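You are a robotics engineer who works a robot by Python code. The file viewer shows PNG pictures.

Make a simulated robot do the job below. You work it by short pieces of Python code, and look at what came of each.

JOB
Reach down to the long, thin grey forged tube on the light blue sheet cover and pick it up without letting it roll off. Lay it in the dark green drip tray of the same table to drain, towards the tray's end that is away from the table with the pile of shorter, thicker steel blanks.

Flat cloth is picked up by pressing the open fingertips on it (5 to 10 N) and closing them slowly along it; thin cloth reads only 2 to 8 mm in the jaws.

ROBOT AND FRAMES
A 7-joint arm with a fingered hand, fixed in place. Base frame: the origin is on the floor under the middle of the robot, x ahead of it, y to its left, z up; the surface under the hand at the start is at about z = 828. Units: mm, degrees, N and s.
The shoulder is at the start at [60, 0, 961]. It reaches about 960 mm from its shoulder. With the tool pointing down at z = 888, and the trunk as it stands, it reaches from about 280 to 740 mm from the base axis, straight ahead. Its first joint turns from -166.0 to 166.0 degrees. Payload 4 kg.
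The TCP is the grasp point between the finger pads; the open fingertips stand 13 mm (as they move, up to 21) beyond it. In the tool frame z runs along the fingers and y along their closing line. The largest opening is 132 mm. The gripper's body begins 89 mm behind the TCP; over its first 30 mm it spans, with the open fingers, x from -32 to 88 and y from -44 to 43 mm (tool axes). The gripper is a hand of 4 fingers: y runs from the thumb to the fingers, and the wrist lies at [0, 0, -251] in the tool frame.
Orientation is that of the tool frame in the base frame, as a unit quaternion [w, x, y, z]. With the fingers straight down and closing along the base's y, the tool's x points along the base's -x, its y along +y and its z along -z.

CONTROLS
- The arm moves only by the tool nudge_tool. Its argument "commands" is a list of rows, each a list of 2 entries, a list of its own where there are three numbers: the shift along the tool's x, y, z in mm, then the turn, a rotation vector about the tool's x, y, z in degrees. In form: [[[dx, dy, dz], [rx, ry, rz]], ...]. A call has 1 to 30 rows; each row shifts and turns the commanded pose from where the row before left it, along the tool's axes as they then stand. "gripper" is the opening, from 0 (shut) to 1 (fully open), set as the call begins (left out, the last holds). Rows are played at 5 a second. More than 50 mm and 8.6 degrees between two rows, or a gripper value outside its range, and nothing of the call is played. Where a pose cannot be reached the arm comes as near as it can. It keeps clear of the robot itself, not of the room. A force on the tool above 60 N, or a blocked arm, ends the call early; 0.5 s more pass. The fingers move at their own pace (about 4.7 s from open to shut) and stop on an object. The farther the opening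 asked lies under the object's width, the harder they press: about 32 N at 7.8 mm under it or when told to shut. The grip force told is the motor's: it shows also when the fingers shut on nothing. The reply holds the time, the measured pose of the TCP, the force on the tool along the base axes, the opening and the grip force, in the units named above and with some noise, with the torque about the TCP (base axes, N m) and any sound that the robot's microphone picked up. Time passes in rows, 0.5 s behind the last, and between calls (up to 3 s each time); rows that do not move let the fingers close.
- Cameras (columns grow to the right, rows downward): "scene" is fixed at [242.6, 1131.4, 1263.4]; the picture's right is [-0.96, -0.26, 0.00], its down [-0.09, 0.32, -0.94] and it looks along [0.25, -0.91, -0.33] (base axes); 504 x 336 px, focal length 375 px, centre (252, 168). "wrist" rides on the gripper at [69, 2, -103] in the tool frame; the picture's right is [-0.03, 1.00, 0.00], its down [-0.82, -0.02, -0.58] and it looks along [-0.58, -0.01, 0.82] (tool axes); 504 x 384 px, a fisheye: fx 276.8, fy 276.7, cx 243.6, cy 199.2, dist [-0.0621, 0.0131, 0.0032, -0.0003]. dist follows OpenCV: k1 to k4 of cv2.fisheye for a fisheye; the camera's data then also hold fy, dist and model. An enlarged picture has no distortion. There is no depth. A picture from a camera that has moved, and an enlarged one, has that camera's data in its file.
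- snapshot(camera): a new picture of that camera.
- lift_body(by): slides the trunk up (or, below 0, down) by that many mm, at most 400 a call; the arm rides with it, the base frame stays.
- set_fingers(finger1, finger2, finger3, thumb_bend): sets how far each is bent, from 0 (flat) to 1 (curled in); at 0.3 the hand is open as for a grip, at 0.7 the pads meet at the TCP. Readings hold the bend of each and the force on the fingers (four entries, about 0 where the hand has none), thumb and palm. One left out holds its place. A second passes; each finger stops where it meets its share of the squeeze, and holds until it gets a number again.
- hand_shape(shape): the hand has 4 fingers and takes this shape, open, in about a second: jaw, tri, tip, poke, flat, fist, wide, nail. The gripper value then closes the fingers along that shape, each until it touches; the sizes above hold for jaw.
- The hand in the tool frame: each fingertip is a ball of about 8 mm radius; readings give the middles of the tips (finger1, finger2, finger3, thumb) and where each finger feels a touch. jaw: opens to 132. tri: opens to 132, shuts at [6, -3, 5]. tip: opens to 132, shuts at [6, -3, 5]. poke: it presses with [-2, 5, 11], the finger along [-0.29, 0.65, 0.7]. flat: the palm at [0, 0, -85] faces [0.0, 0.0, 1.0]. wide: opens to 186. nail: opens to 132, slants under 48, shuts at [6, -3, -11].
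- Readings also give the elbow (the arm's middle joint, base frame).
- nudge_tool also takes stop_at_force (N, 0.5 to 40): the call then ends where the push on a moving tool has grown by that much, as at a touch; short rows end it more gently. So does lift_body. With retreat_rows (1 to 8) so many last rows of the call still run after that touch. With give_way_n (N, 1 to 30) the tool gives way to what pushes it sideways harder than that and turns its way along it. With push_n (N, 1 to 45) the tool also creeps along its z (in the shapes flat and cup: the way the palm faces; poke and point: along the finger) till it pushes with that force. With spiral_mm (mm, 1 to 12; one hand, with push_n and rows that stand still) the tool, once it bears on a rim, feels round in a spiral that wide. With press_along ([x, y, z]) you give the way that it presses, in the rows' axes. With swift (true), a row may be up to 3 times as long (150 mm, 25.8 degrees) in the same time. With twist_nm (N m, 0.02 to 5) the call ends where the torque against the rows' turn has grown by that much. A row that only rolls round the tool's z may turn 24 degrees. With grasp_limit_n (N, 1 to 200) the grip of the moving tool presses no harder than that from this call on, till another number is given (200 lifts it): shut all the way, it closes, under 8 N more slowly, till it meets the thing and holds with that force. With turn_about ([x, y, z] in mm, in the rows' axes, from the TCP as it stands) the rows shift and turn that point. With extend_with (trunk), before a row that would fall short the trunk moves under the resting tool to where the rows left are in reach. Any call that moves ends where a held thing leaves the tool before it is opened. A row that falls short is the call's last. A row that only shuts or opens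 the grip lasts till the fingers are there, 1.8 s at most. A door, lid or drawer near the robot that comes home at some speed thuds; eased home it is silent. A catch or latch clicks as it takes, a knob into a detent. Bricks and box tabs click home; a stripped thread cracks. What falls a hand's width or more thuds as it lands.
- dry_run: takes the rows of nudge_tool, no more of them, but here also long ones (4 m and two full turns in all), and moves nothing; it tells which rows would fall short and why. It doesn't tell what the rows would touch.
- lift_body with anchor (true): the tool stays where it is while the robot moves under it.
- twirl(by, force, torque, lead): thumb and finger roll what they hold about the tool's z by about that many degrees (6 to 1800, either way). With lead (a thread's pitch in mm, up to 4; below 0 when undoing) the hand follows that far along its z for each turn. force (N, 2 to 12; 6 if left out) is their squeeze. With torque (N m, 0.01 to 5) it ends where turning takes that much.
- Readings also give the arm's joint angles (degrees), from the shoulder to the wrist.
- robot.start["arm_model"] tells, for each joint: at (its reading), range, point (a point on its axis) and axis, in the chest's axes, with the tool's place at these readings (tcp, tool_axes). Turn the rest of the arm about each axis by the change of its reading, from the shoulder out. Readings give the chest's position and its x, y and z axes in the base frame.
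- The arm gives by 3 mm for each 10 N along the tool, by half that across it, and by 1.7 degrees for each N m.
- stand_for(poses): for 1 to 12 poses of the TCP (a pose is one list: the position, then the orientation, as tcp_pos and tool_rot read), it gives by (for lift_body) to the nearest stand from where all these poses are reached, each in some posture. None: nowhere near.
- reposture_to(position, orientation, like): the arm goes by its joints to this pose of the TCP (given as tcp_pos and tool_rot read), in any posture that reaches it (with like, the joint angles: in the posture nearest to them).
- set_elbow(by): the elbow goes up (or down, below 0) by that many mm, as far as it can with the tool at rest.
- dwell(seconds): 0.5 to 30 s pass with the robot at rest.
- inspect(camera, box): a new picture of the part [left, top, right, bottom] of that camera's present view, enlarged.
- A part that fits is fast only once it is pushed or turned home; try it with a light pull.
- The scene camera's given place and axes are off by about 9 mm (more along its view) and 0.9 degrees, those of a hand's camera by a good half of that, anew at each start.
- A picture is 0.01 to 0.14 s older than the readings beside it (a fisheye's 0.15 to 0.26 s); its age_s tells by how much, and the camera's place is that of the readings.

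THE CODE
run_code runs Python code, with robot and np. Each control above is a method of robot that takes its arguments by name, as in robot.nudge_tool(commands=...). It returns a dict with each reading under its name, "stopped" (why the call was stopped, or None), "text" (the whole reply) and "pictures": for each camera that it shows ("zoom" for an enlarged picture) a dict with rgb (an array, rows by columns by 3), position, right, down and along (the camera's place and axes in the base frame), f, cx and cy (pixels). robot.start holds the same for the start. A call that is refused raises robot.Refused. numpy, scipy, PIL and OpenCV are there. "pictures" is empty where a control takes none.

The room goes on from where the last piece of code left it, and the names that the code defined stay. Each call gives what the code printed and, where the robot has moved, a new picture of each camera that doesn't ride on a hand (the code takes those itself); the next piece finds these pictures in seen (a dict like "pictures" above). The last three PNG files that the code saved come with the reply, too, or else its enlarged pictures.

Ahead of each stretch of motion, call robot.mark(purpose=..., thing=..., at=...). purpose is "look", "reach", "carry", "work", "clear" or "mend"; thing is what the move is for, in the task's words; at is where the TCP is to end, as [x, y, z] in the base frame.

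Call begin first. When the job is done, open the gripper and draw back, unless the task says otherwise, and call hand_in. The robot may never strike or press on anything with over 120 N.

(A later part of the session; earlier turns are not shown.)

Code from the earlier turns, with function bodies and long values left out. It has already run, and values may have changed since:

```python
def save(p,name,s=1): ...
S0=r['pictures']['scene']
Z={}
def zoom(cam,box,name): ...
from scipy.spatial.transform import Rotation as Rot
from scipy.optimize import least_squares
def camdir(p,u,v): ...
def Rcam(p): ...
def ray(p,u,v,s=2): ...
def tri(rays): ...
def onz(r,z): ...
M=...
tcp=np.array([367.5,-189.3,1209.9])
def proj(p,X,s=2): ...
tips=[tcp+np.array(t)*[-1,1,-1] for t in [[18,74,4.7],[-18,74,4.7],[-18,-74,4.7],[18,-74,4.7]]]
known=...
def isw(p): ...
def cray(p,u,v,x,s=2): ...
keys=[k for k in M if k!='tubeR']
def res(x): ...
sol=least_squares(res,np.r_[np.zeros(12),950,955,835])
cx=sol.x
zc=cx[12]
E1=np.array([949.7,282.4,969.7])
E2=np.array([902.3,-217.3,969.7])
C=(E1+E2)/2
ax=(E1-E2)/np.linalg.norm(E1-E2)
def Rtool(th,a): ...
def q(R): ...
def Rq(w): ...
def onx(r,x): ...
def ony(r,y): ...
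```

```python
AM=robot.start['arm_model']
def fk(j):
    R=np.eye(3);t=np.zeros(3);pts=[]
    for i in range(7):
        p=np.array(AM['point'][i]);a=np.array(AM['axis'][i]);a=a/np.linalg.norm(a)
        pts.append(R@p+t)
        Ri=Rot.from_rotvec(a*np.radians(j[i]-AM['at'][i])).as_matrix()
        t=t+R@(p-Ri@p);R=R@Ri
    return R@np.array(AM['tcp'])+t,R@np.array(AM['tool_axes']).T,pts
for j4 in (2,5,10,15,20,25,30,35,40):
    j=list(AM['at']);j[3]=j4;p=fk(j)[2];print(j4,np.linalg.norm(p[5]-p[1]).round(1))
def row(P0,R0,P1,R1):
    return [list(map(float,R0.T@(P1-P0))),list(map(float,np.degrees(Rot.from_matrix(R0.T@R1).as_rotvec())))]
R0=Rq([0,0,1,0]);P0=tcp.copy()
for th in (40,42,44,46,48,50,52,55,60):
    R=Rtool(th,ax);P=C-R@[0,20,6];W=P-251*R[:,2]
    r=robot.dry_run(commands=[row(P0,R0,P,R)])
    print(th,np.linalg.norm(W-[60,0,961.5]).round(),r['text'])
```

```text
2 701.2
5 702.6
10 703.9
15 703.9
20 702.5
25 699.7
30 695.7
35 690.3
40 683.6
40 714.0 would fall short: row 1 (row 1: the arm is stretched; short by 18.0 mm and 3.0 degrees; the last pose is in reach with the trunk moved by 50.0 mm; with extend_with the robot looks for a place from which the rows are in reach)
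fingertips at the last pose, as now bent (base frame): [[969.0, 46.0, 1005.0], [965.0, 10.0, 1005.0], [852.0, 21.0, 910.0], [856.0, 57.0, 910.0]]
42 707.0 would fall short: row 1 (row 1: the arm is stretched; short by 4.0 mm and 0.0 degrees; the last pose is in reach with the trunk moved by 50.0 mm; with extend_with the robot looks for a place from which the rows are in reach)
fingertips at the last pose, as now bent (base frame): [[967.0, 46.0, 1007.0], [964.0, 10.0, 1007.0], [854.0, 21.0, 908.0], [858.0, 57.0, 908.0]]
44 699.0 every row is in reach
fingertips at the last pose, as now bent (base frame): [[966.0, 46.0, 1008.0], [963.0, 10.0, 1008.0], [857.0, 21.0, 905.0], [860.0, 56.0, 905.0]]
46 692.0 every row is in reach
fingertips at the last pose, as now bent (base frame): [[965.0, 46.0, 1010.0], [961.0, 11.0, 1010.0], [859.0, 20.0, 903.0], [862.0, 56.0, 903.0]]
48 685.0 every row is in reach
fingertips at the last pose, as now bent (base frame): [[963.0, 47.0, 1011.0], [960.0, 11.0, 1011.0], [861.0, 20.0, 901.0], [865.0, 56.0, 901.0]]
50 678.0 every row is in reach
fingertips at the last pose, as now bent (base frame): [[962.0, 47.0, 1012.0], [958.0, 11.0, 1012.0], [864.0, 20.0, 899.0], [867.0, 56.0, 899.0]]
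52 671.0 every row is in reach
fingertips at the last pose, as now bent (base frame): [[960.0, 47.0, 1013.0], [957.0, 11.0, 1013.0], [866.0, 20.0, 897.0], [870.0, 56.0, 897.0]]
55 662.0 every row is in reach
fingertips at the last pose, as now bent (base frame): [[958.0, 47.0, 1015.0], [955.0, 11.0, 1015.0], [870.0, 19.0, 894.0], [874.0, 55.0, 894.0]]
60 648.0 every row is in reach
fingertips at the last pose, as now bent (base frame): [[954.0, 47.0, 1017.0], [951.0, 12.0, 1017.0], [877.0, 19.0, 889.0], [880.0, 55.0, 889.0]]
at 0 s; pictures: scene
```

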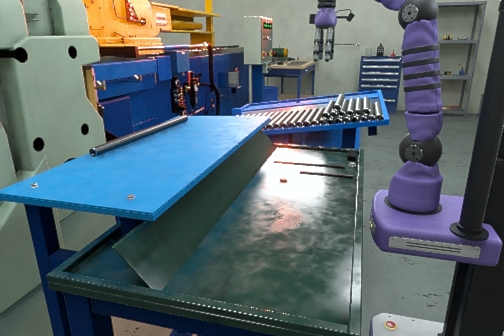

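```python
def show(r):
    print({k:r[k] for k in r if k not in('pictures','text','chest axes','arm_model')})
def path(P0,R0,P1,R1,n,via=None,ease=True):
    rv=Rot.from_matrix(R0.T@R1).as_rotvec();out=[]
    pts=[np.array(P0,float)]+[np.array(v,float) for v in (via or [])]+[np.array(P1,float)]
    for i in range(1,n+1):
        s=i/n
        if ease: s=0.35*s+0.65*(3*s*s-2*s**3)
        b=list(pts)
        while len(b)>1: b=[(1-s)*u+s*v for u,v in zip(b[:-1],b[1:])]
        out.append((b[0],R0@Rot.from_rotvec(rv*s).as_matrix()))
    return out
def rows_of(P,R,poses):
    rs=[]
    for P1,R1 in poses: rs.append(row(P,R,P1,R1));P,R=P1,R1
    return rs
Rg=Rtool(38,ax); Ppre=np.array([880.,36,1035])
robot.mark(purpose='reach',thing='long thin grey forged tube',at=[907,34,962])
r=robot.lift_body(by=170,anchor=True);show(r)
r=robot.set_fingers(finger3=0.7,thumb_bend=0.7);show(r)
Pc=np.array(r['tcp_pos']);Rc=Rq(r['tool_rot'])
ps=path(Pc,Rc,Ppre,Rg,19,via=[[700,0,1190]])
rs=rows_of(Pc,Rc,ps)
print(max(np.linalg.norm(a) for a,b in rs),max(np.linalg.norm(b) for a,b in rs))
print(robot.dry_run(commands=rs)['text'])
W1=robot.snapshot(camera='wrist')['pictures']['wrist'];save(W1,'w1.png',2)
```

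```text
{'stopped': None, 'time': 2.9, 'tcp_pos': [368.2, -190.2, 1208.9], 'tool_rot': [0.0, 0.0, 1.0, 0.0], 'force': [0.2, 0.2, -0.2], 'torque': [0.02, 0.02, -0.01], 'width': 131.8, 'gripper_force': 0.2, 'shape': 'jaw', 'bend': [0.3, 0.3, 0.3, 0.3], 'finger forces': [0.0, 0.0, 0.1, 0.0, 0.1, 0.0], 'fingertips': [[18.3, 73.8, 4.7], [-18.9, 74.3, 5.1], [-17.7, -73.5, 4.3], [17.8, -74.2, 4.5]], 'joint angles': [22.9, -1.0, -8.6, 104.1, -0.1, 76.9, -121.4], 'elbow': [86.8, -17.5, 1502.3], 'trunk travel left (down, up)': [-576.0, 14.0], 'chest position': [0.3, -0.6, 1127.8]}
{'stopped': None, 'time': 4.2, 'tcp_pos': [367.0, -189.8, 1209.6], 'tool_rot': [0.0, 0.0, 1.0, 0.0], 'force': [0.0, -0.2, -0.5], 'mean force': [0.1, -0.23, -0.05], 'torque': [0.02, 0.01, -0.01], 'width': 67.6, 'gripper_force': 0.1, 'shape': 'fingers', 'bend': [0.3, 0.3, 0.66, 0.71], 'finger forces': [0.0, 0.0, 0.1, 0.0, 0.1, 0.0], 'fingertips': [[18.3, 73.8, 4.7], [-18.9, 74.3, 5.1], [-17.6, -13.7, 7.5], [17.5, -8.0, 6.0]], 'joint angles': [23.0, -1.0, -8.5, 104.0, -0.1, 77.0, -121.4], 'elbow': [86.8, -17.5, 1502.3], 'trunk travel left (down, up)': [-576.0, 14.0], 'chest position': [0.2, -0.7, 1127.7]}
42.57980242764664 7.0370460176957925
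every row is in reach
fingertips at the last pose, as now bent (base frame): [[944.0, 48.0, 1077.0], [940.0, 12.0, 1077.0], [873.0, 19.0, 1021.0], [879.0, 54.0, 1025.0]]
at 4 s; pictures: scene, w1.png
```

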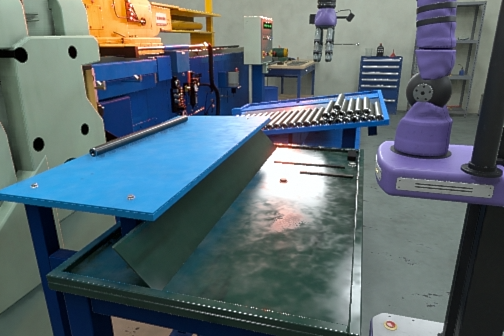

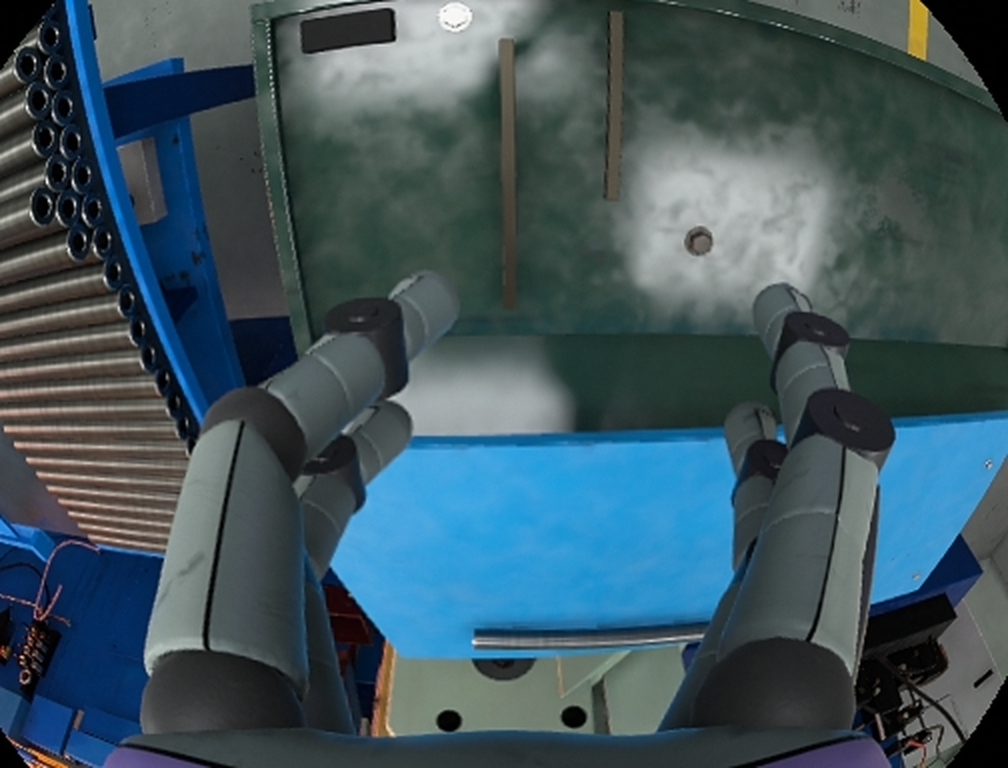

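```python
r=robot.nudge_tool(commands=rs);show(r);last=r
W2=robot.snapshot(camera='wrist')['pictures']['wrist'];save(W2,'w2.png',2)
zoom('scene',[110,60,230,140],'zm');
```

```text
{'stopped': None, 'time': 8.6, 'tcp_pos': [880.7, 37.0, 1036.3], 'tool_rot': [0.242, 0.699, 0.636, 0.219], 'force': [0.5, -0.1, -0.1], 'torque': [0.0, 0.02, 0.0], 'width': 66.8, 'gripper_force': 0.0, 'shape': 'fingers', 'bend': [0.3, 0.3, 0.7, 0.7], 'finger forces': [0.1, 0.1, 0.1, 0.0, 0.0, 0.0], 'fingertips': [[18.3, 73.8, 4.7], [-18.9, 74.3, 5.1], [-18.2, -9.3, 4.7], [18.3, -8.4, 6.0]], 'joint angles': [-11.6, 61.2, -20.2, 44.6, 15.6, 38.5, 4.1], 'elbow': [396.7, 56.1, 1276.2], "joints allow a turn about the tool's z of": [180.0, -200.0], 'trunk travel left (down, up)': [-576.0, 14.0], 'chest position': [0.3, -0.6, 1127.7]}
zm (336, 504, 3) {'position': array([ 242.6, 1131.4, 1263.4]), 'right': array([-0.9646, -0.2637,  0.    ]), 'down': array([-0.087 ,  0.3182, -0.944 ]), 'along': array([ 0.2489, -0.9106, -0.3299]), 'f': 1573.2, 'cx': 596.4, 'cy': 453.6, 'age_s': 0.104}
at 9 s; pictures: scene, w2.png, zm.png
```

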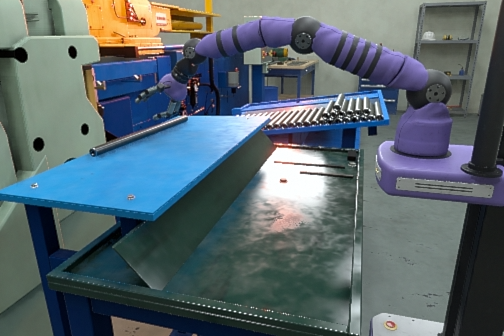

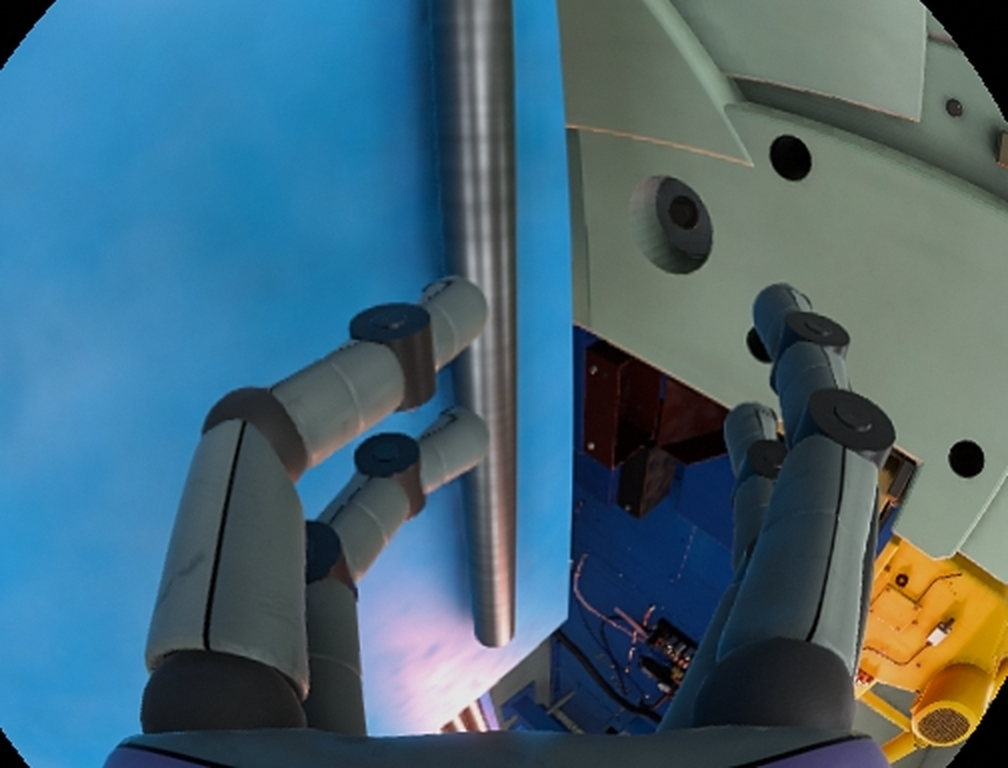

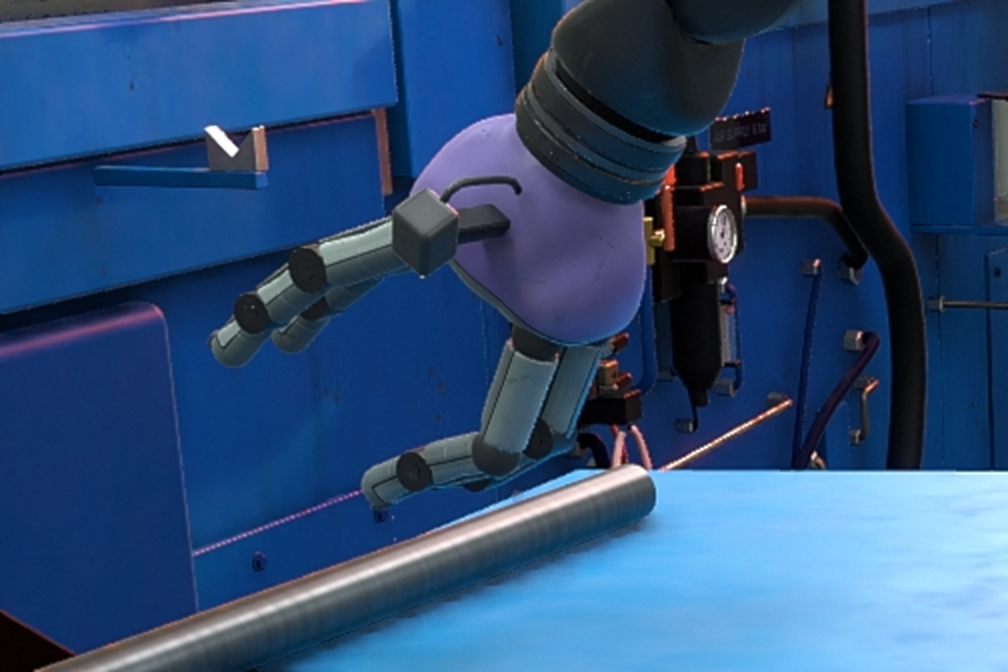

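```python
zoom('wrist',[160,0,320,160],'zn')
zoom('wrist',[200,250,300,350],'zo')
zoom('wrist',[90,120,260,290],'zp');
```

```text
zn (504, 504, 3) {'position': array([ 825.3,  110.1, 1117. ]), 'right': array([ 0.7811, -0.1011,  0.6162]), 'down': array([-0.4493, -0.7763,  0.4422]), 'along': array([ 0.4337, -0.6222, -0.6518]), 'f': 612.5, 'cx': 263.4, 'cy': 591.2, 'age_s': 0.255}
zo (504, 504, 3) {'position': array([ 825.3,  110.1, 1117. ]), 'right': array([ 0.7811, -0.1011,  0.6162]), 'down': array([-0.4493, -0.7763,  0.4422]), 'along': array([ 0.4337, -0.6222, -0.6518]), 'f': 1129.7, 'cx': 220.7, 'cy': -210.2, 'age_s': 0.255}
zp (504, 504, 3) {'position': array([ 825.3,  110.1, 1117. ]), 'right': array([ 0.7811, -0.1011,  0.6162]), 'down': array([-0.4493, -0.7763,  0.4422]), 'along': array([ 0.4337, -0.6222, -0.6518]), 'f': 684.5, 'cx': 459.5, 'cy': 233.1, 'age_s': 0.255}
at 9 s; pictures: zn.png, zo.png, zp.png
```

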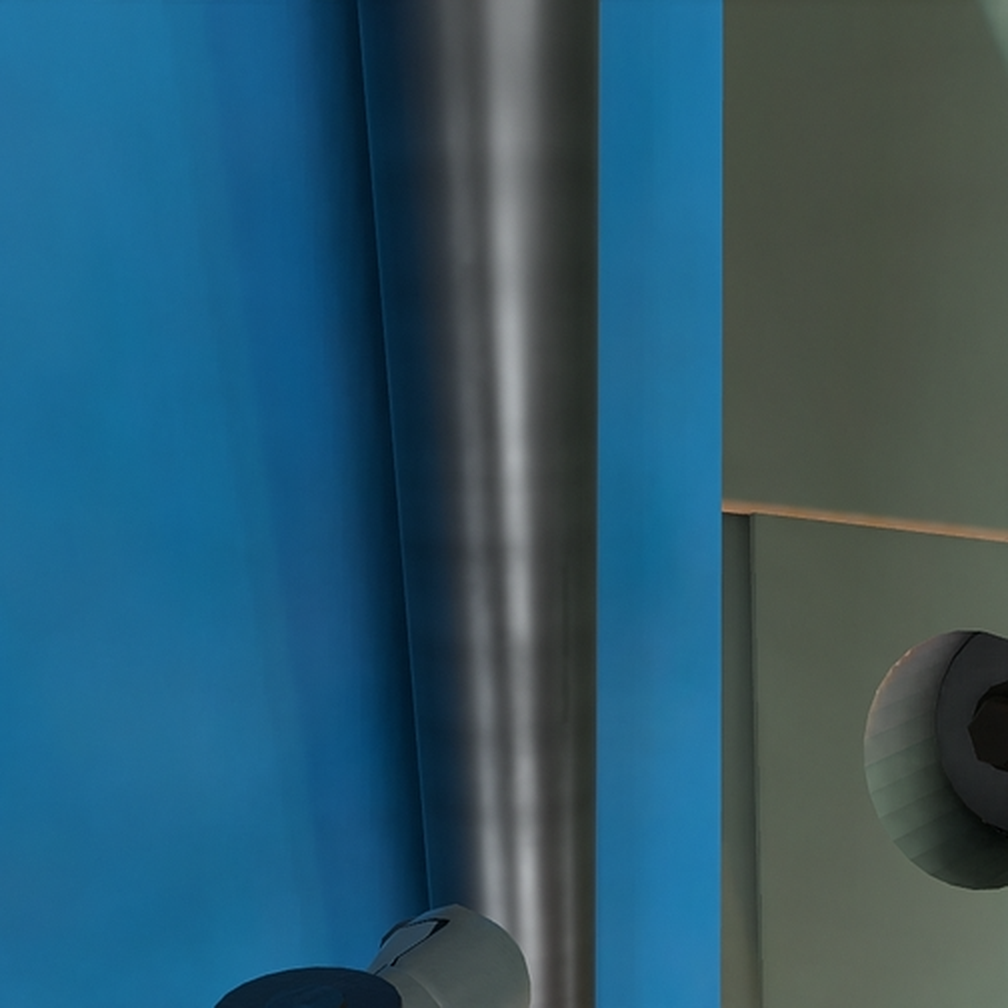

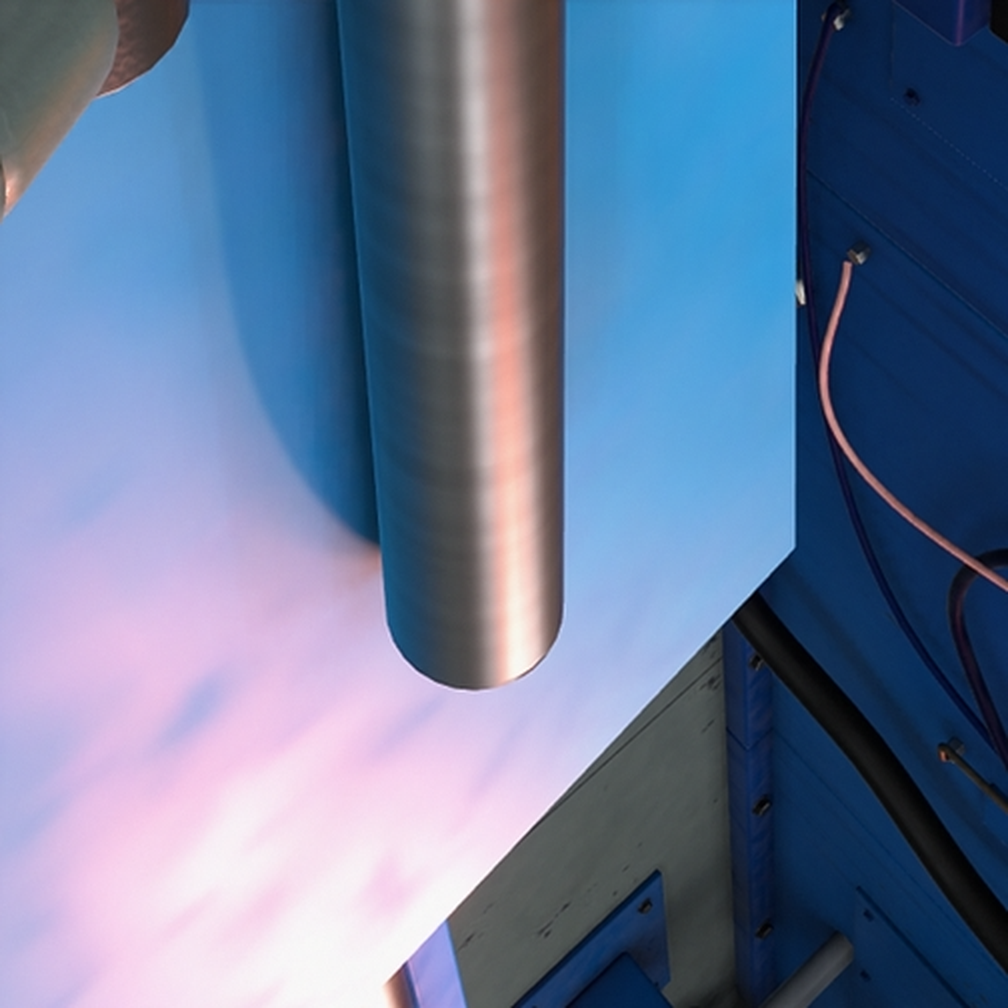

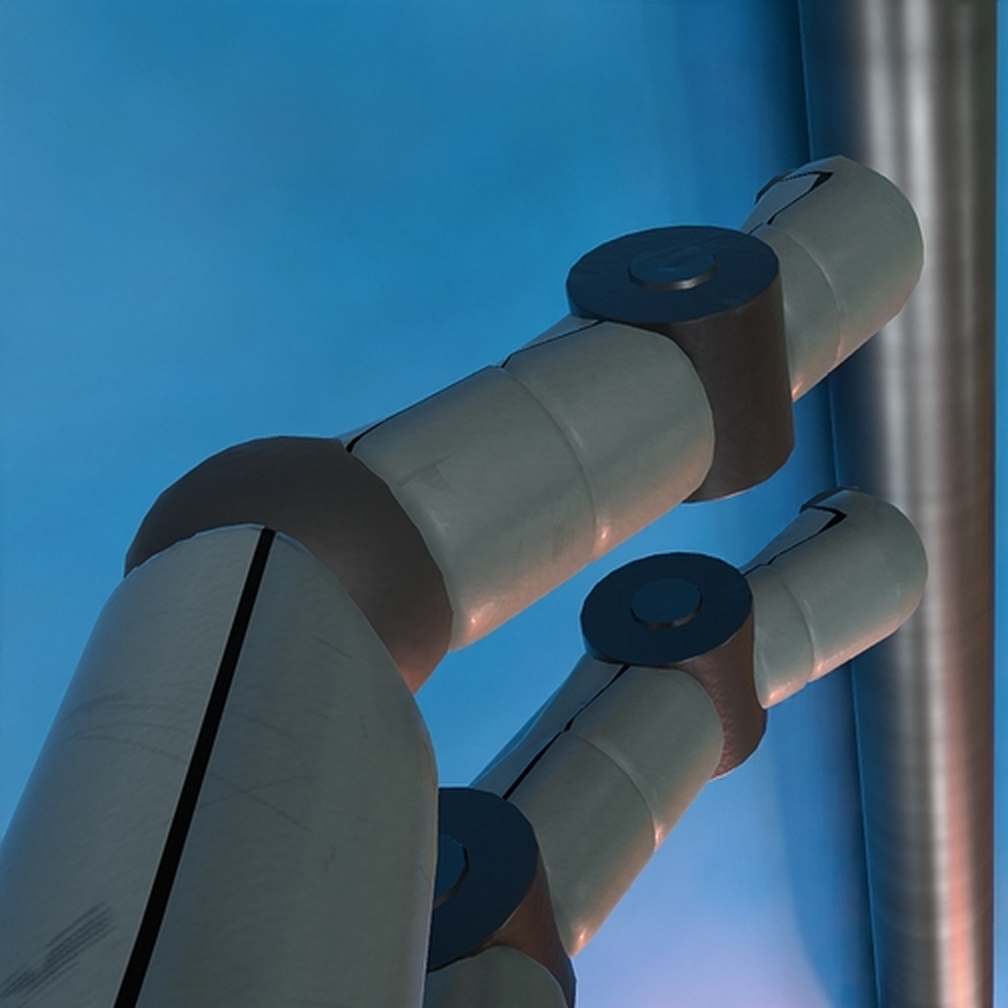

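```python
zoom('scene',[130,80,193,122],'zq')
Pm=np.array(last['tcp_pos']);Rm=Rq(last['tool_rot'])
def onplane(r,p0,n): o,d=r; return o+d*((p0-o)@n)/(d@n)
def intool(r,x): X=onplane(r,Pm+Rm[:,0]*x,Rm[:,0]); return (Rm.T@(X-Pm)).round(1),X.round(1)
for nm,uv,x in(('th tip',(383,484),18),('th dist',(413,472),27),('th mid',(496,452),18),('th base',(536,338),18),('f1 tip',(231,345),18),('f1 dist',(250,313),27),('f1 mid',(307,269),28),('f3 mid',(537,440),-8)):
    print(nm,*intool(cray(Z['zm'],*uv,cx),x))
for nm,uv,x in(('th dist',(673,268),27.5),('f3 dist',(666,601),-8.5),('th mid',(285,610),18),('f3 mid',(428,868),-7.5),('th tip',(835,243),18),('f3 tip',(860,558),-18)):
    print(nm,*intool(cray(Z['zp'],*uv,cx),x))
def tube_from_edges(L,Rr,x,rad=12.7):
    def pl(pts):
        D=np.array([cray(Z[a],u,v,x)[1] for a,u,v in pts]);n=np.linalg.svd(D)[2][-1];return n,D.mean(0)
    (n1,m1),(n2,m2)=pl(L),pl(Rr);o=cray(Z[L[0][0]],0,0,x)[0]
    if n1@m2<0:n1=-n1
    if n2@m1<0:n2=-n2
    a=np.cross(n1,n2);a/=np.linalg.norm(a);a*=np.sign(a[1])
    X=o+np.linalg.solve(np.array([n1,n2,a]),[rad,rad,0]);return X,a
L=[('zn',358,0),('zn',429,900),('zo',336,0),('zo',386,600)];Rr=[('zn',598,0),('zn',597,1000),('zo',565,0),('zo',564,600)]
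X,a=tube_from_edges(L,Rr,cx);print(X+a*(32.5-X[1])/a[1],a)
for (nm,u,v) in (('zn',478,0),('zn',513,900),('zo',450.5,0),('zo',475,606)):
    print(onz(cray(Z[nm],u,v,cx),969.7).round(1))
print('corner',onz(cray(Z['zo'],795,547,cx),956.9))
```

```text
zq (336, 504, 3) {'position': array([ 242.6, 1131.4, 1263.4]), 'right': array([-0.9646, -0.2637,  0.    ]), 'down': array([-0.087 ,  0.3182, -0.944 ]), 'along': array([ 0.2489, -0.9106, -0.3299]), 'f': 2996.6, 'cx': 976.0, 'cy': 704.0, 'age_s': 0.104}
th tip [ 18.  -10.6   2.1] [ 875.4   55.6 1028.1]
th dist [ 27.  -22.1 -16.8] [ 855.6   66.5 1035.8]
th mid [ 18.  -42.3 -42.9] [ 823.    60.6 1043.9]
th base [ 18. -32. -91.] [ 801.5   62.7 1088.1]
f1 tip [18.  71.6  2.4] [ 939.9   49.5 1078.6]
f1 dist [ 27.   66.6 -19.8] [ 923.3   60.2 1093. ]
f1 mid [ 28.   54.9 -52. ] [ 894.4   63.9 1111. ]
f3 mid [ -8.  -43.5 -43.9] [ 818.9   34.9 1044. ]
th dist [ 27.5 -18.1 -19.6] [ 857.1   66.9 1040.5]
f3 dist [ -8.5 -24.3 -13.1] [ 852.8   31.1 1031.6]
th mid [ 18.  -38.9 -44.1] [ 824.8   60.4 1046.9]
f3 mid [ -7.5 -36.8 -42.7] [ 825.    34.8 1047.2]
th tip [18.  -8.4  3.3] [ 877.8   55.3 1028.5]
f3 tip [-18.   -8.1   4. ] [ 875.1   19.4 1028.2]
[922.2921755   32.5        977.33772878] [ 0.09103248  0.99584412 -0.00275428]
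[936.9 131.7 969.7]
[927.6  26.6 969.7]
[917.  -89.4 969.7]
[ 905.7 -218.4  969.7]
corner [ 986.28366153 -319.77143955  956.9       ]
at 9 s; pictures: zq.png
```

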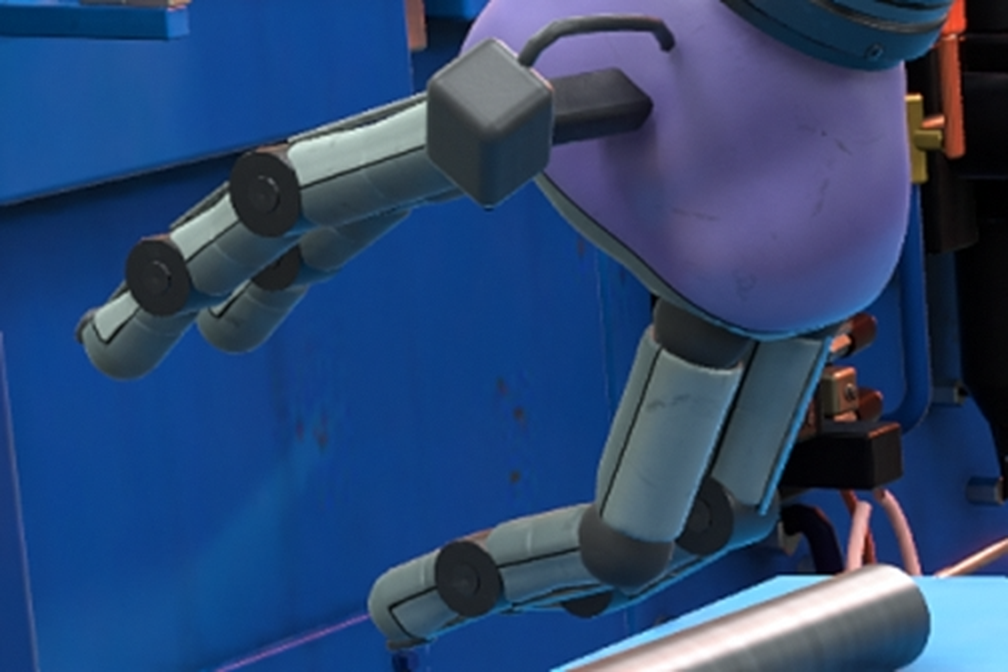

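```python
r=robot.set_fingers(finger3=0.77,thumb_bend=0.77);show(r);last=r
zoom('scene',[130,80,193,122],'zq')
zoom('wrist',[130,120,300,290],'zp');
zoom('scene',[120,110,204,166],'zr');
```

```text
{'stopped': None, 'time': 9.6, 'tcp_pos': [881.0, 37.0, 1036.8], 'tool_rot': [0.241, 0.7, 0.635, 0.219], 'force': [0.6, -0.1, -0.6], 'mean force': [-0.08, -0.1, 0.05], 'torque': [-0.01, 0.0, 0.02], 'width': 54.8, 'gripper_force': 0.1, 'shape': 'fingers', 'bend': [0.3, 0.3, 0.77, 0.76], 'finger forces': [0.0, 0.0, 0.0, 0.0, 0.0, 0.1], 'fingertips': [[18.3, 73.8, 4.7], [-18.9, 74.3, 5.1], [-18.2, 3.6, -3.9], [17.9, 4.0, -1.8]], 'joint angles': [-11.6, 61.2, -20.3, 44.4, 15.6, 38.6, 4.1], 'elbow': [396.3, 56.1, 1273.9], 'trunk travel left (down, up)': [-576.0, 14.0], 'chest position': [0.4, -0.6, 1127.7]}
zq (336, 504, 3) {'position': array([ 242.6, 1131.4, 1263.4]), 'right': array([-0.9646, -0.2637,  0.    ]), 'down': array([-0.087 ,  0.3182, -0.944 ]), 'along': array([ 0.2489, -0.9106, -0.3299]), 'f': 2996.6, 'cx': 976.0, 'cy': 704.0, 'age_s': 0.099}
zp (504, 504, 3) {'position': array([ 825.6,  110.1, 1117.5]), 'right': array([ 0.7814, -0.1007,  0.6159]), 'down': array([-0.4489, -0.7764,  0.4425]), 'along': array([ 0.4337, -0.6222, -0.6518]), 'f': 732.4, 'cx': 341.7, 'cy': 233.2, 'age_s': 0.25}
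zr (336, 504, 3) {'position': array([ 242.6, 1131.4, 1263.4]), 'right': array([-0.9646, -0.2637,  0.    ]), 'down': array([-0.087 ,  0.3182, -0.944 ]), 'along': array([ 0.2489, -0.9106, -0.3299]), 'f': 2247.5, 'cx': 792.0, 'cy': 348.0, 'age_s': 0.099}
at 10 s; pictures: scene, zq.png, zp.png, zr.png
```

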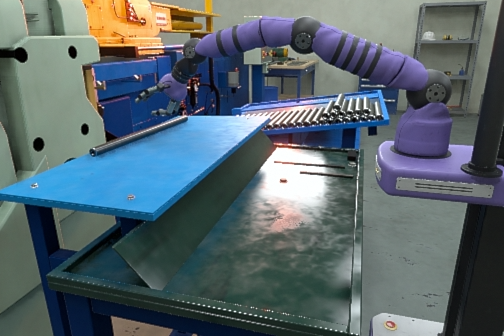

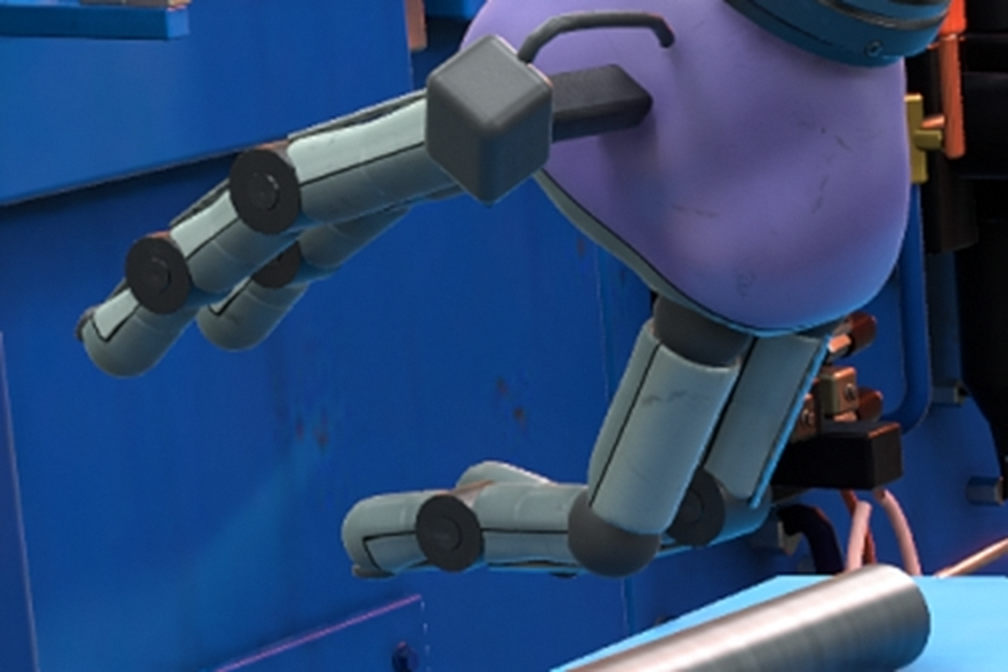

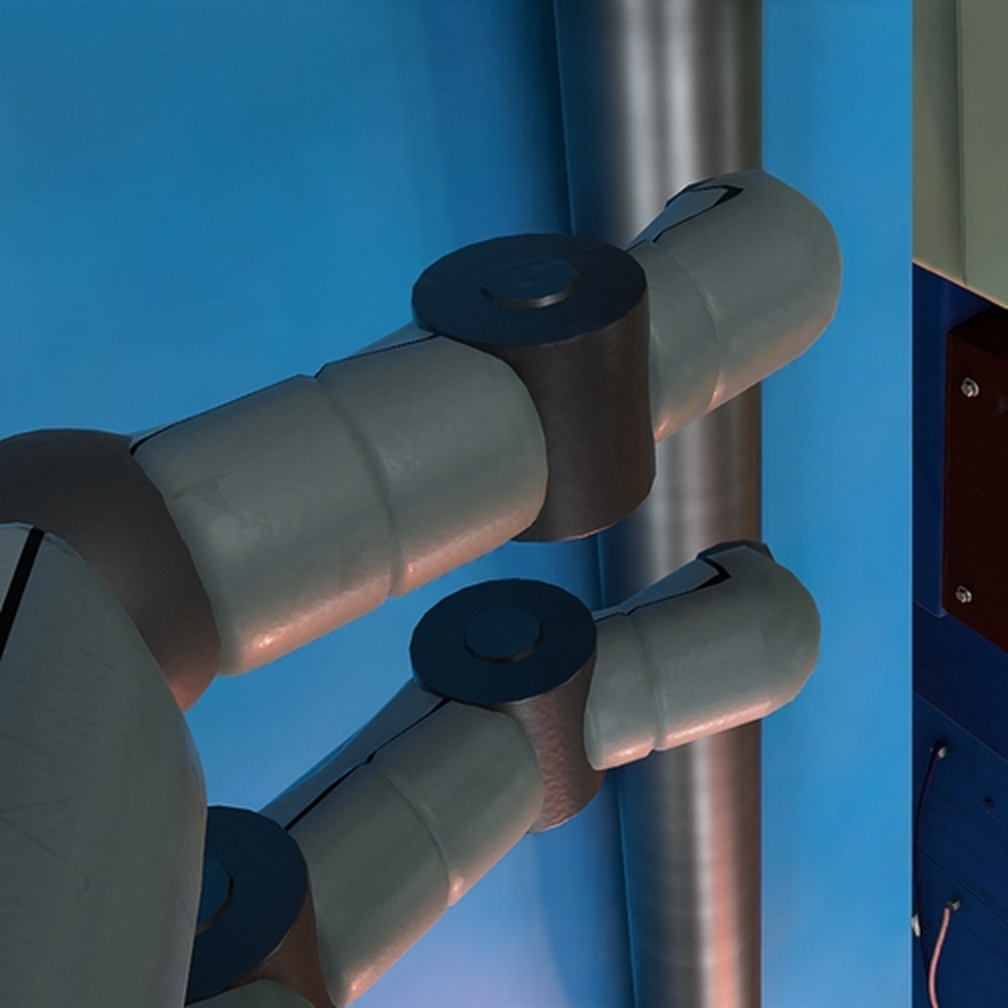

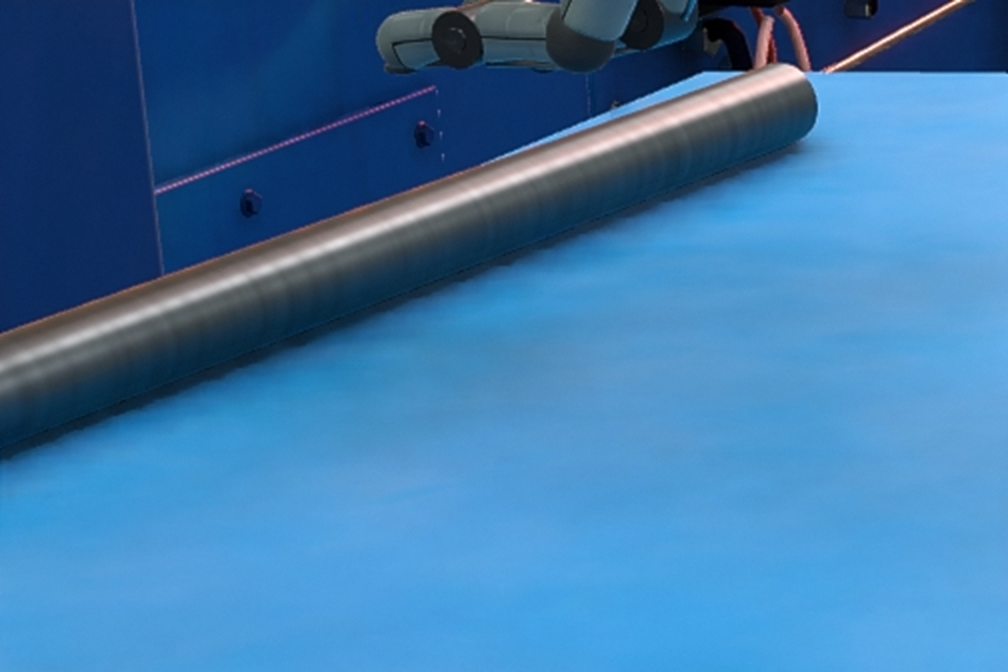

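```python
r=robot.set_fingers(finger3=0.735,thumb_bend=0.735);print(r['fingertips'],r['bend'])
Ct=np.array([927.5,32.5,970.4]);ax=np.array([0.092,0.99576,0]);nn=np.array([ax[1],-ax[0],0])
R1=Rtool(37.3,ax)
tipw=Ct-nn*(20.9+4)+[0,0,-4.5+6]
P1=tipw-R1@[0,-2.2,1.3];print(P1)
ps=path(Ppre,Rg,P1,R1,7,via=[[P1[0]-3,P1[1],1005]])
rs=rows_of(Ppre,Rg,ps)
d=robot.dry_run(commands=rs)['text'];print(d)
if d.startswith('every'):
    r=robot.nudge_tool(commands=rs);show(r);last=r
    W3=robot.snapshot(camera='wrist')['pictures']['wrist'];save(W3,'w3.png',2)
    zoom('scene',[115,100,178,142],'zs')
    zoom('wrist',[170,20,400,250],'zt')
```

```text
[[18.3, 73.8, 4.7], [-18.9, 74.3, 5.1], [-17.9, -3.2, 1.9], [17.6, -2.0, 2.2]] [0.3, 0.3, 0.73, 0.73]
[903.66375182  34.70227247 974.26729001]
every row is in reach
fingertips at the last pose, as now bent (base frame): [[968.0, 47.0, 1015.0], [964.0, 11.0, 1015.0], [902.0, 17.0, 971.0], [906.0, 53.0, 972.0]]
{'stopped': None, 'time': 12.4, 'tcp_pos': [904.0, 33.8, 975.1], 'tool_rot': [0.24, 0.701, 0.637, 0.214], 'force': [0.5, -0.7, -1.7], 'torque': [-0.01, 0.02, 0.0], 'width': 61.2, 'gripper_force': 0.1, 'shape': 'fingers', 'bend': [0.3, 0.3, 0.73, 0.73], 'finger forces': [0.0, 0.0, 0.0, 0.0, 0.0, 0.0], 'fingertips': [[18.3, 73.8, 4.7], [-18.9, 74.3, 5.1], [-17.9, -3.2, 1.9], [17.6, -2.0, 2.2]], 'joint angles': [-9.0, 72.7, -20.2, 30.3, 15.4, 41.4, 6.4], 'elbow': [420.0, 44.3, 1205.5], "joints allow a turn about the tool's z of": [170.0, -190.0], 'trunk travel left (down, up)': [-576.0, 14.0], 'chest position': [0.4, -0.7, 1127.7]}
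zs (336, 504, 3) {'position': array([ 242.6, 1131.4, 1263.4]), 'right': array([-0.9646, -0.2637,  0.    ]), 'down': array([-0.087 ,  0.3182, -0.944 ]), 'along': array([ 0.2489, -0.9106, -0.3299]), 'f': 2996.6, 'cx': 1096.0, 'cy': 544.0, 'age_s': 0.104}
zt (504, 504, 3) {'position': array([ 850.5,  109.8, 1058.3]), 'right': array([ 0.7862, -0.0981,  0.6101]), 'down': array([-0.4459, -0.7736,  0.4502]), 'along': array([ 0.4279, -0.626 , -0.652 ]), 'f': 436.6, 'cx': 145.6, 'cy': 410.2, 'age_s': 0.255}
at 12 s; pictures: scene, w3.png, zs.png, zt.png
```

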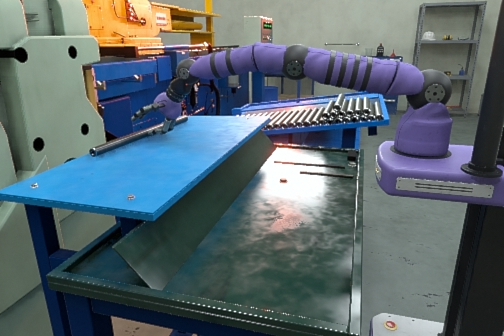

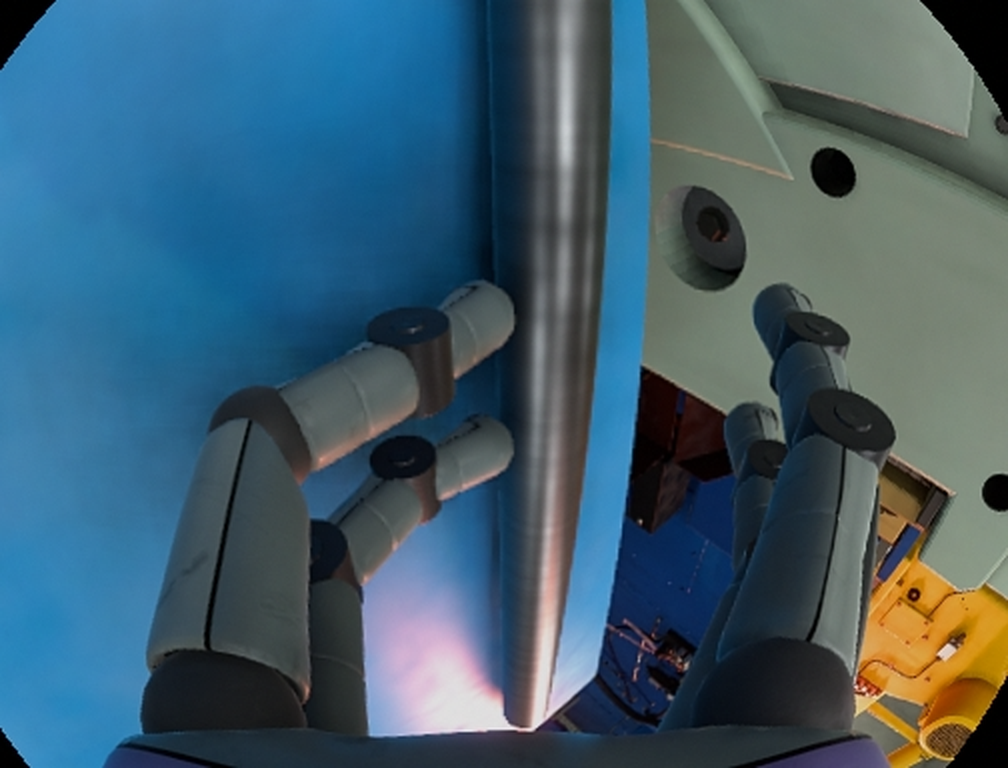

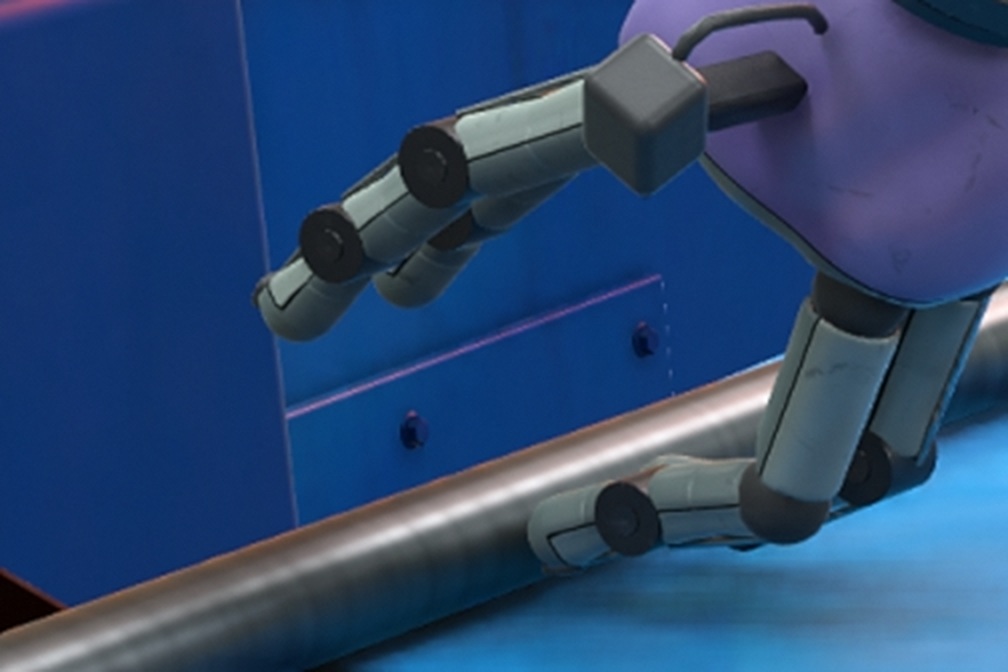

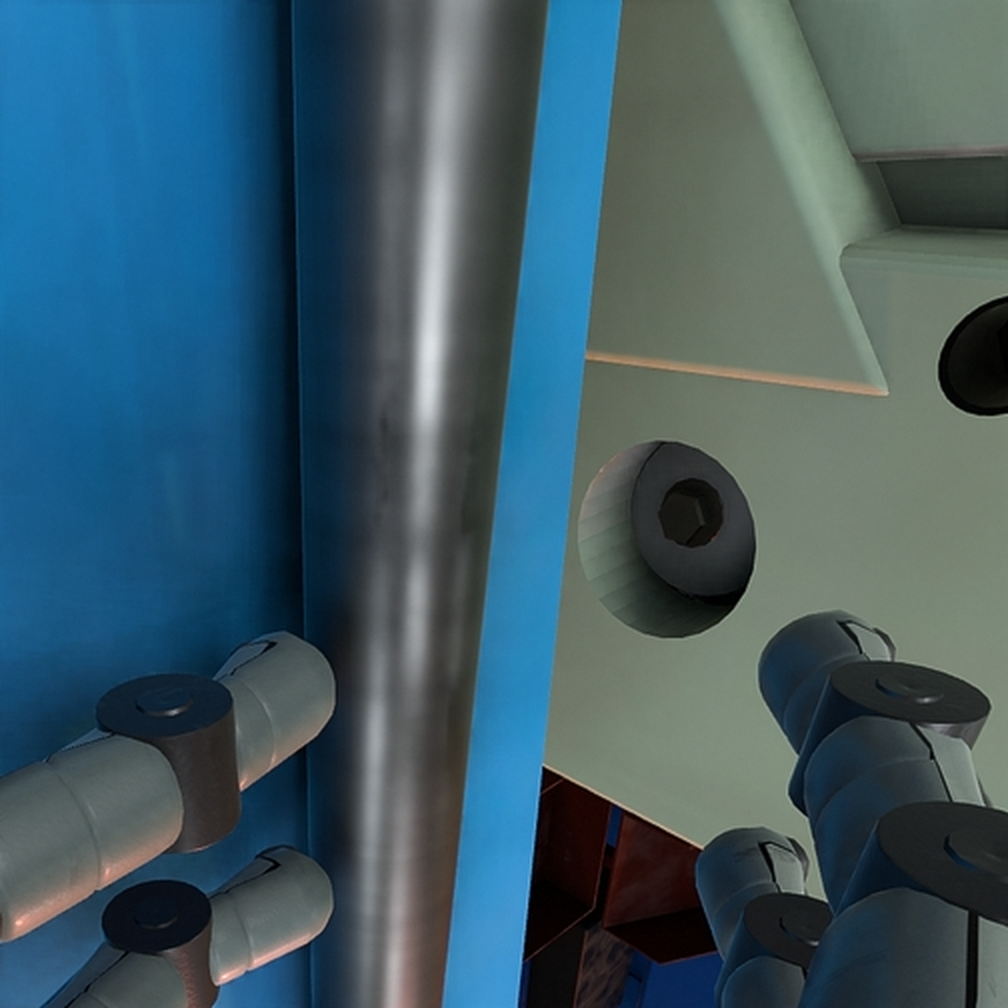

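```python
Pm=np.array(last['tcp_pos']);Rm=Rq(last['tool_rot'])
L2=[('zt',292,0),('zt',311,1000)];R2=[('zt',550,0),('zt',443,1000)]
for rad in (12.5,13,13.35,13.7,14):
    X,a=tube_from_edges(L,Rr,cx,rad);X=X+a*(32.5-X[1])/a[1]
    X2,a2=tube_from_edges(L2,R2,cx,rad);X2=X2+a2*(32.5-X2[1])/a2[1]
    print(rad,X.round(1),X2.round(1),a2.round(3),(Rm.T@(X2-Pm)).round(1))
for nm,uv,x in(('th tip',(568,535),18),('f1 tip',(300,299),18),('f2 tip',(412,269),-18)):
    print(nm,*intool(cray(Z['zs'],*uv,cx),x))
X3,a3=tube_from_edges([('zs',70,607),('zs',675,396)],[('zs',308,671),('zs',945,424)],cx,13.35);print(X3+a3*(32.5-X3[1])/a3[1],a3)
for uv in((70,607),(298,527),(675,396),(308,671),(945,424)):
    o,d=cray(Z['zs'],*uv,cx);n=np.cross(d,ax);n/=np.linalg.norm(n);print(uv,(o+[3.6,0,-.5]-Ct)@n,n.round(2))
```

```text
12.5 [920.6  32.5 979.6] [922.2  32.5 977. ] [ 0.093  0.996 -0.005] [ 0.5 15.6  9.6]
13 [924.8  32.5 974. ] [925.5  32.5 973.7] [ 0.093  0.996 -0.005] [ 0.8 16.2 14.2]
13.35 [927.8  32.5 970.1] [927.8  32.5 971.3] [ 0.093  0.996 -0.005] [ 1.  16.6 17.5]
13.7 [930.7  32.5 966.1] [930.1  32.5 969. ] [ 0.093  0.996 -0.005] [ 1.3 17.  20.7]
14 [933.3  32.5 962.8] [932.   32.5 967. ] [ 0.093  0.996 -0.005] [ 1.5 17.3 23.5]
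th tip [18.  -4.3 -0.7] [901.9  52.1 972.9]
f1 tip [18.  72.4  0.7] [ 963.3   46.3 1018.5]
f2 tip [-18.   71.2   0.5] [ 958.8   10.6 1018.2]
[912.84410197  32.5        975.00956635] [0.01509937 0.99950849 0.02747337]
(70, 607) 13.43201696322537 [ 0.34 -0.03  0.94]
(298, 527) 13.543214905753509 [ 0.34 -0.03  0.94]
(675, 396) 13.49248982119492 [ 0.34 -0.03  0.94]
(308, 671) -13.919936850299136 [ 0.37 -0.03  0.93]
(945, 424) -13.149253425371016 [ 0.37 -0.03  0.93]
at 12 s; pictures: none, as the robot has not moved
```

```python
steps=[(1.8,2.5),(1.4,2.0),(0.3,1),(0,0.8),(0,0.8),(0,0.8),(0,0.8),(0,0.8)]
rs=[[list(map(float,R1.T@(nn*a+np.array([0,0,-b])))),[0,0,0]] for a,b in steps]
r=robot.nudge_tool(commands=rs,stop_at_force=2.5);print(r['text']);last=r
zoom('scene',[115,100,178,142],'zs')
zoom('wrist',[170,20,400,250],'zt');
```

```text
time: 14.6
tcp_pos: [908.5, 34.8, 969.1]
tool_rot: [0.237, 0.7, 0.638, 0.215]
force: [1.0, 0.4, 2.4]
torque: [-0.06, 0.09, 0.02]
width: 61.3
gripper_force: 1.9
shape: fingers
bend: [0.3, 0.3, 0.73, 0.73]
finger forces: [0.0, 0.0, 3.3, 0.1, 0.0, 0.1]
fingertips: [[18.3, 73.8, 4.7], [-18.9, 74.3, 5.1], [-17.9, -3.2, 1.9], [18.3, -3.4, 2.2]]
touch: [-, -, [-17.9, -26.3, -3.5], -]
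joint angles: [-8.3, 75.1, -20.2, 26.2, 15.3, 43.0, 7.0]
elbow: [427.3, 38.3, 1190.1]
joints allow a turn about the tool's z of: [170.0, -190.0]
trunk travel left (down, up): [-574.0, 16.0]
chest position: [0.2, -0.7, 1127.7]
chest axes: [[1.0, -0.0002, -0.0001], [0.0002, 1.0, 0.0], [0.0001, 0.0, 1.0]]
stopped in row 8: the force on the tool changed by as much as was asked; the commanded pose now lies on the row's line, as far along as the tool got
zs (336, 504, 3) {'position': array([ 242.6, 1131.4, 1263.4]), 'right': array([-0.9646, -0.2637,  0.    ]), 'down': array([-0.087 ,  0.3182, -0.944 ]), 'along': array([ 0.2489, -0.9106, -0.3299]), 'f': 2996.6, 'cx': 1096.0, 'cy': 544.0, 'age_s': 0.124}
zt (504, 504, 3) {'position': array([ 853.7,  109.6, 1051.2]), 'right': array([ 0.7883, -0.0991,  0.6073]), 'down': array([-0.4424, -0.7772,  0.4474]), 'along': array([ 0.4277, -0.6213, -0.6565]), 'f': 436.6, 'cx': 145.6, 'cy': 410.2, 'age_s': 0.241}
at 15 s; pictures: scene, zs.png, zt.png
```

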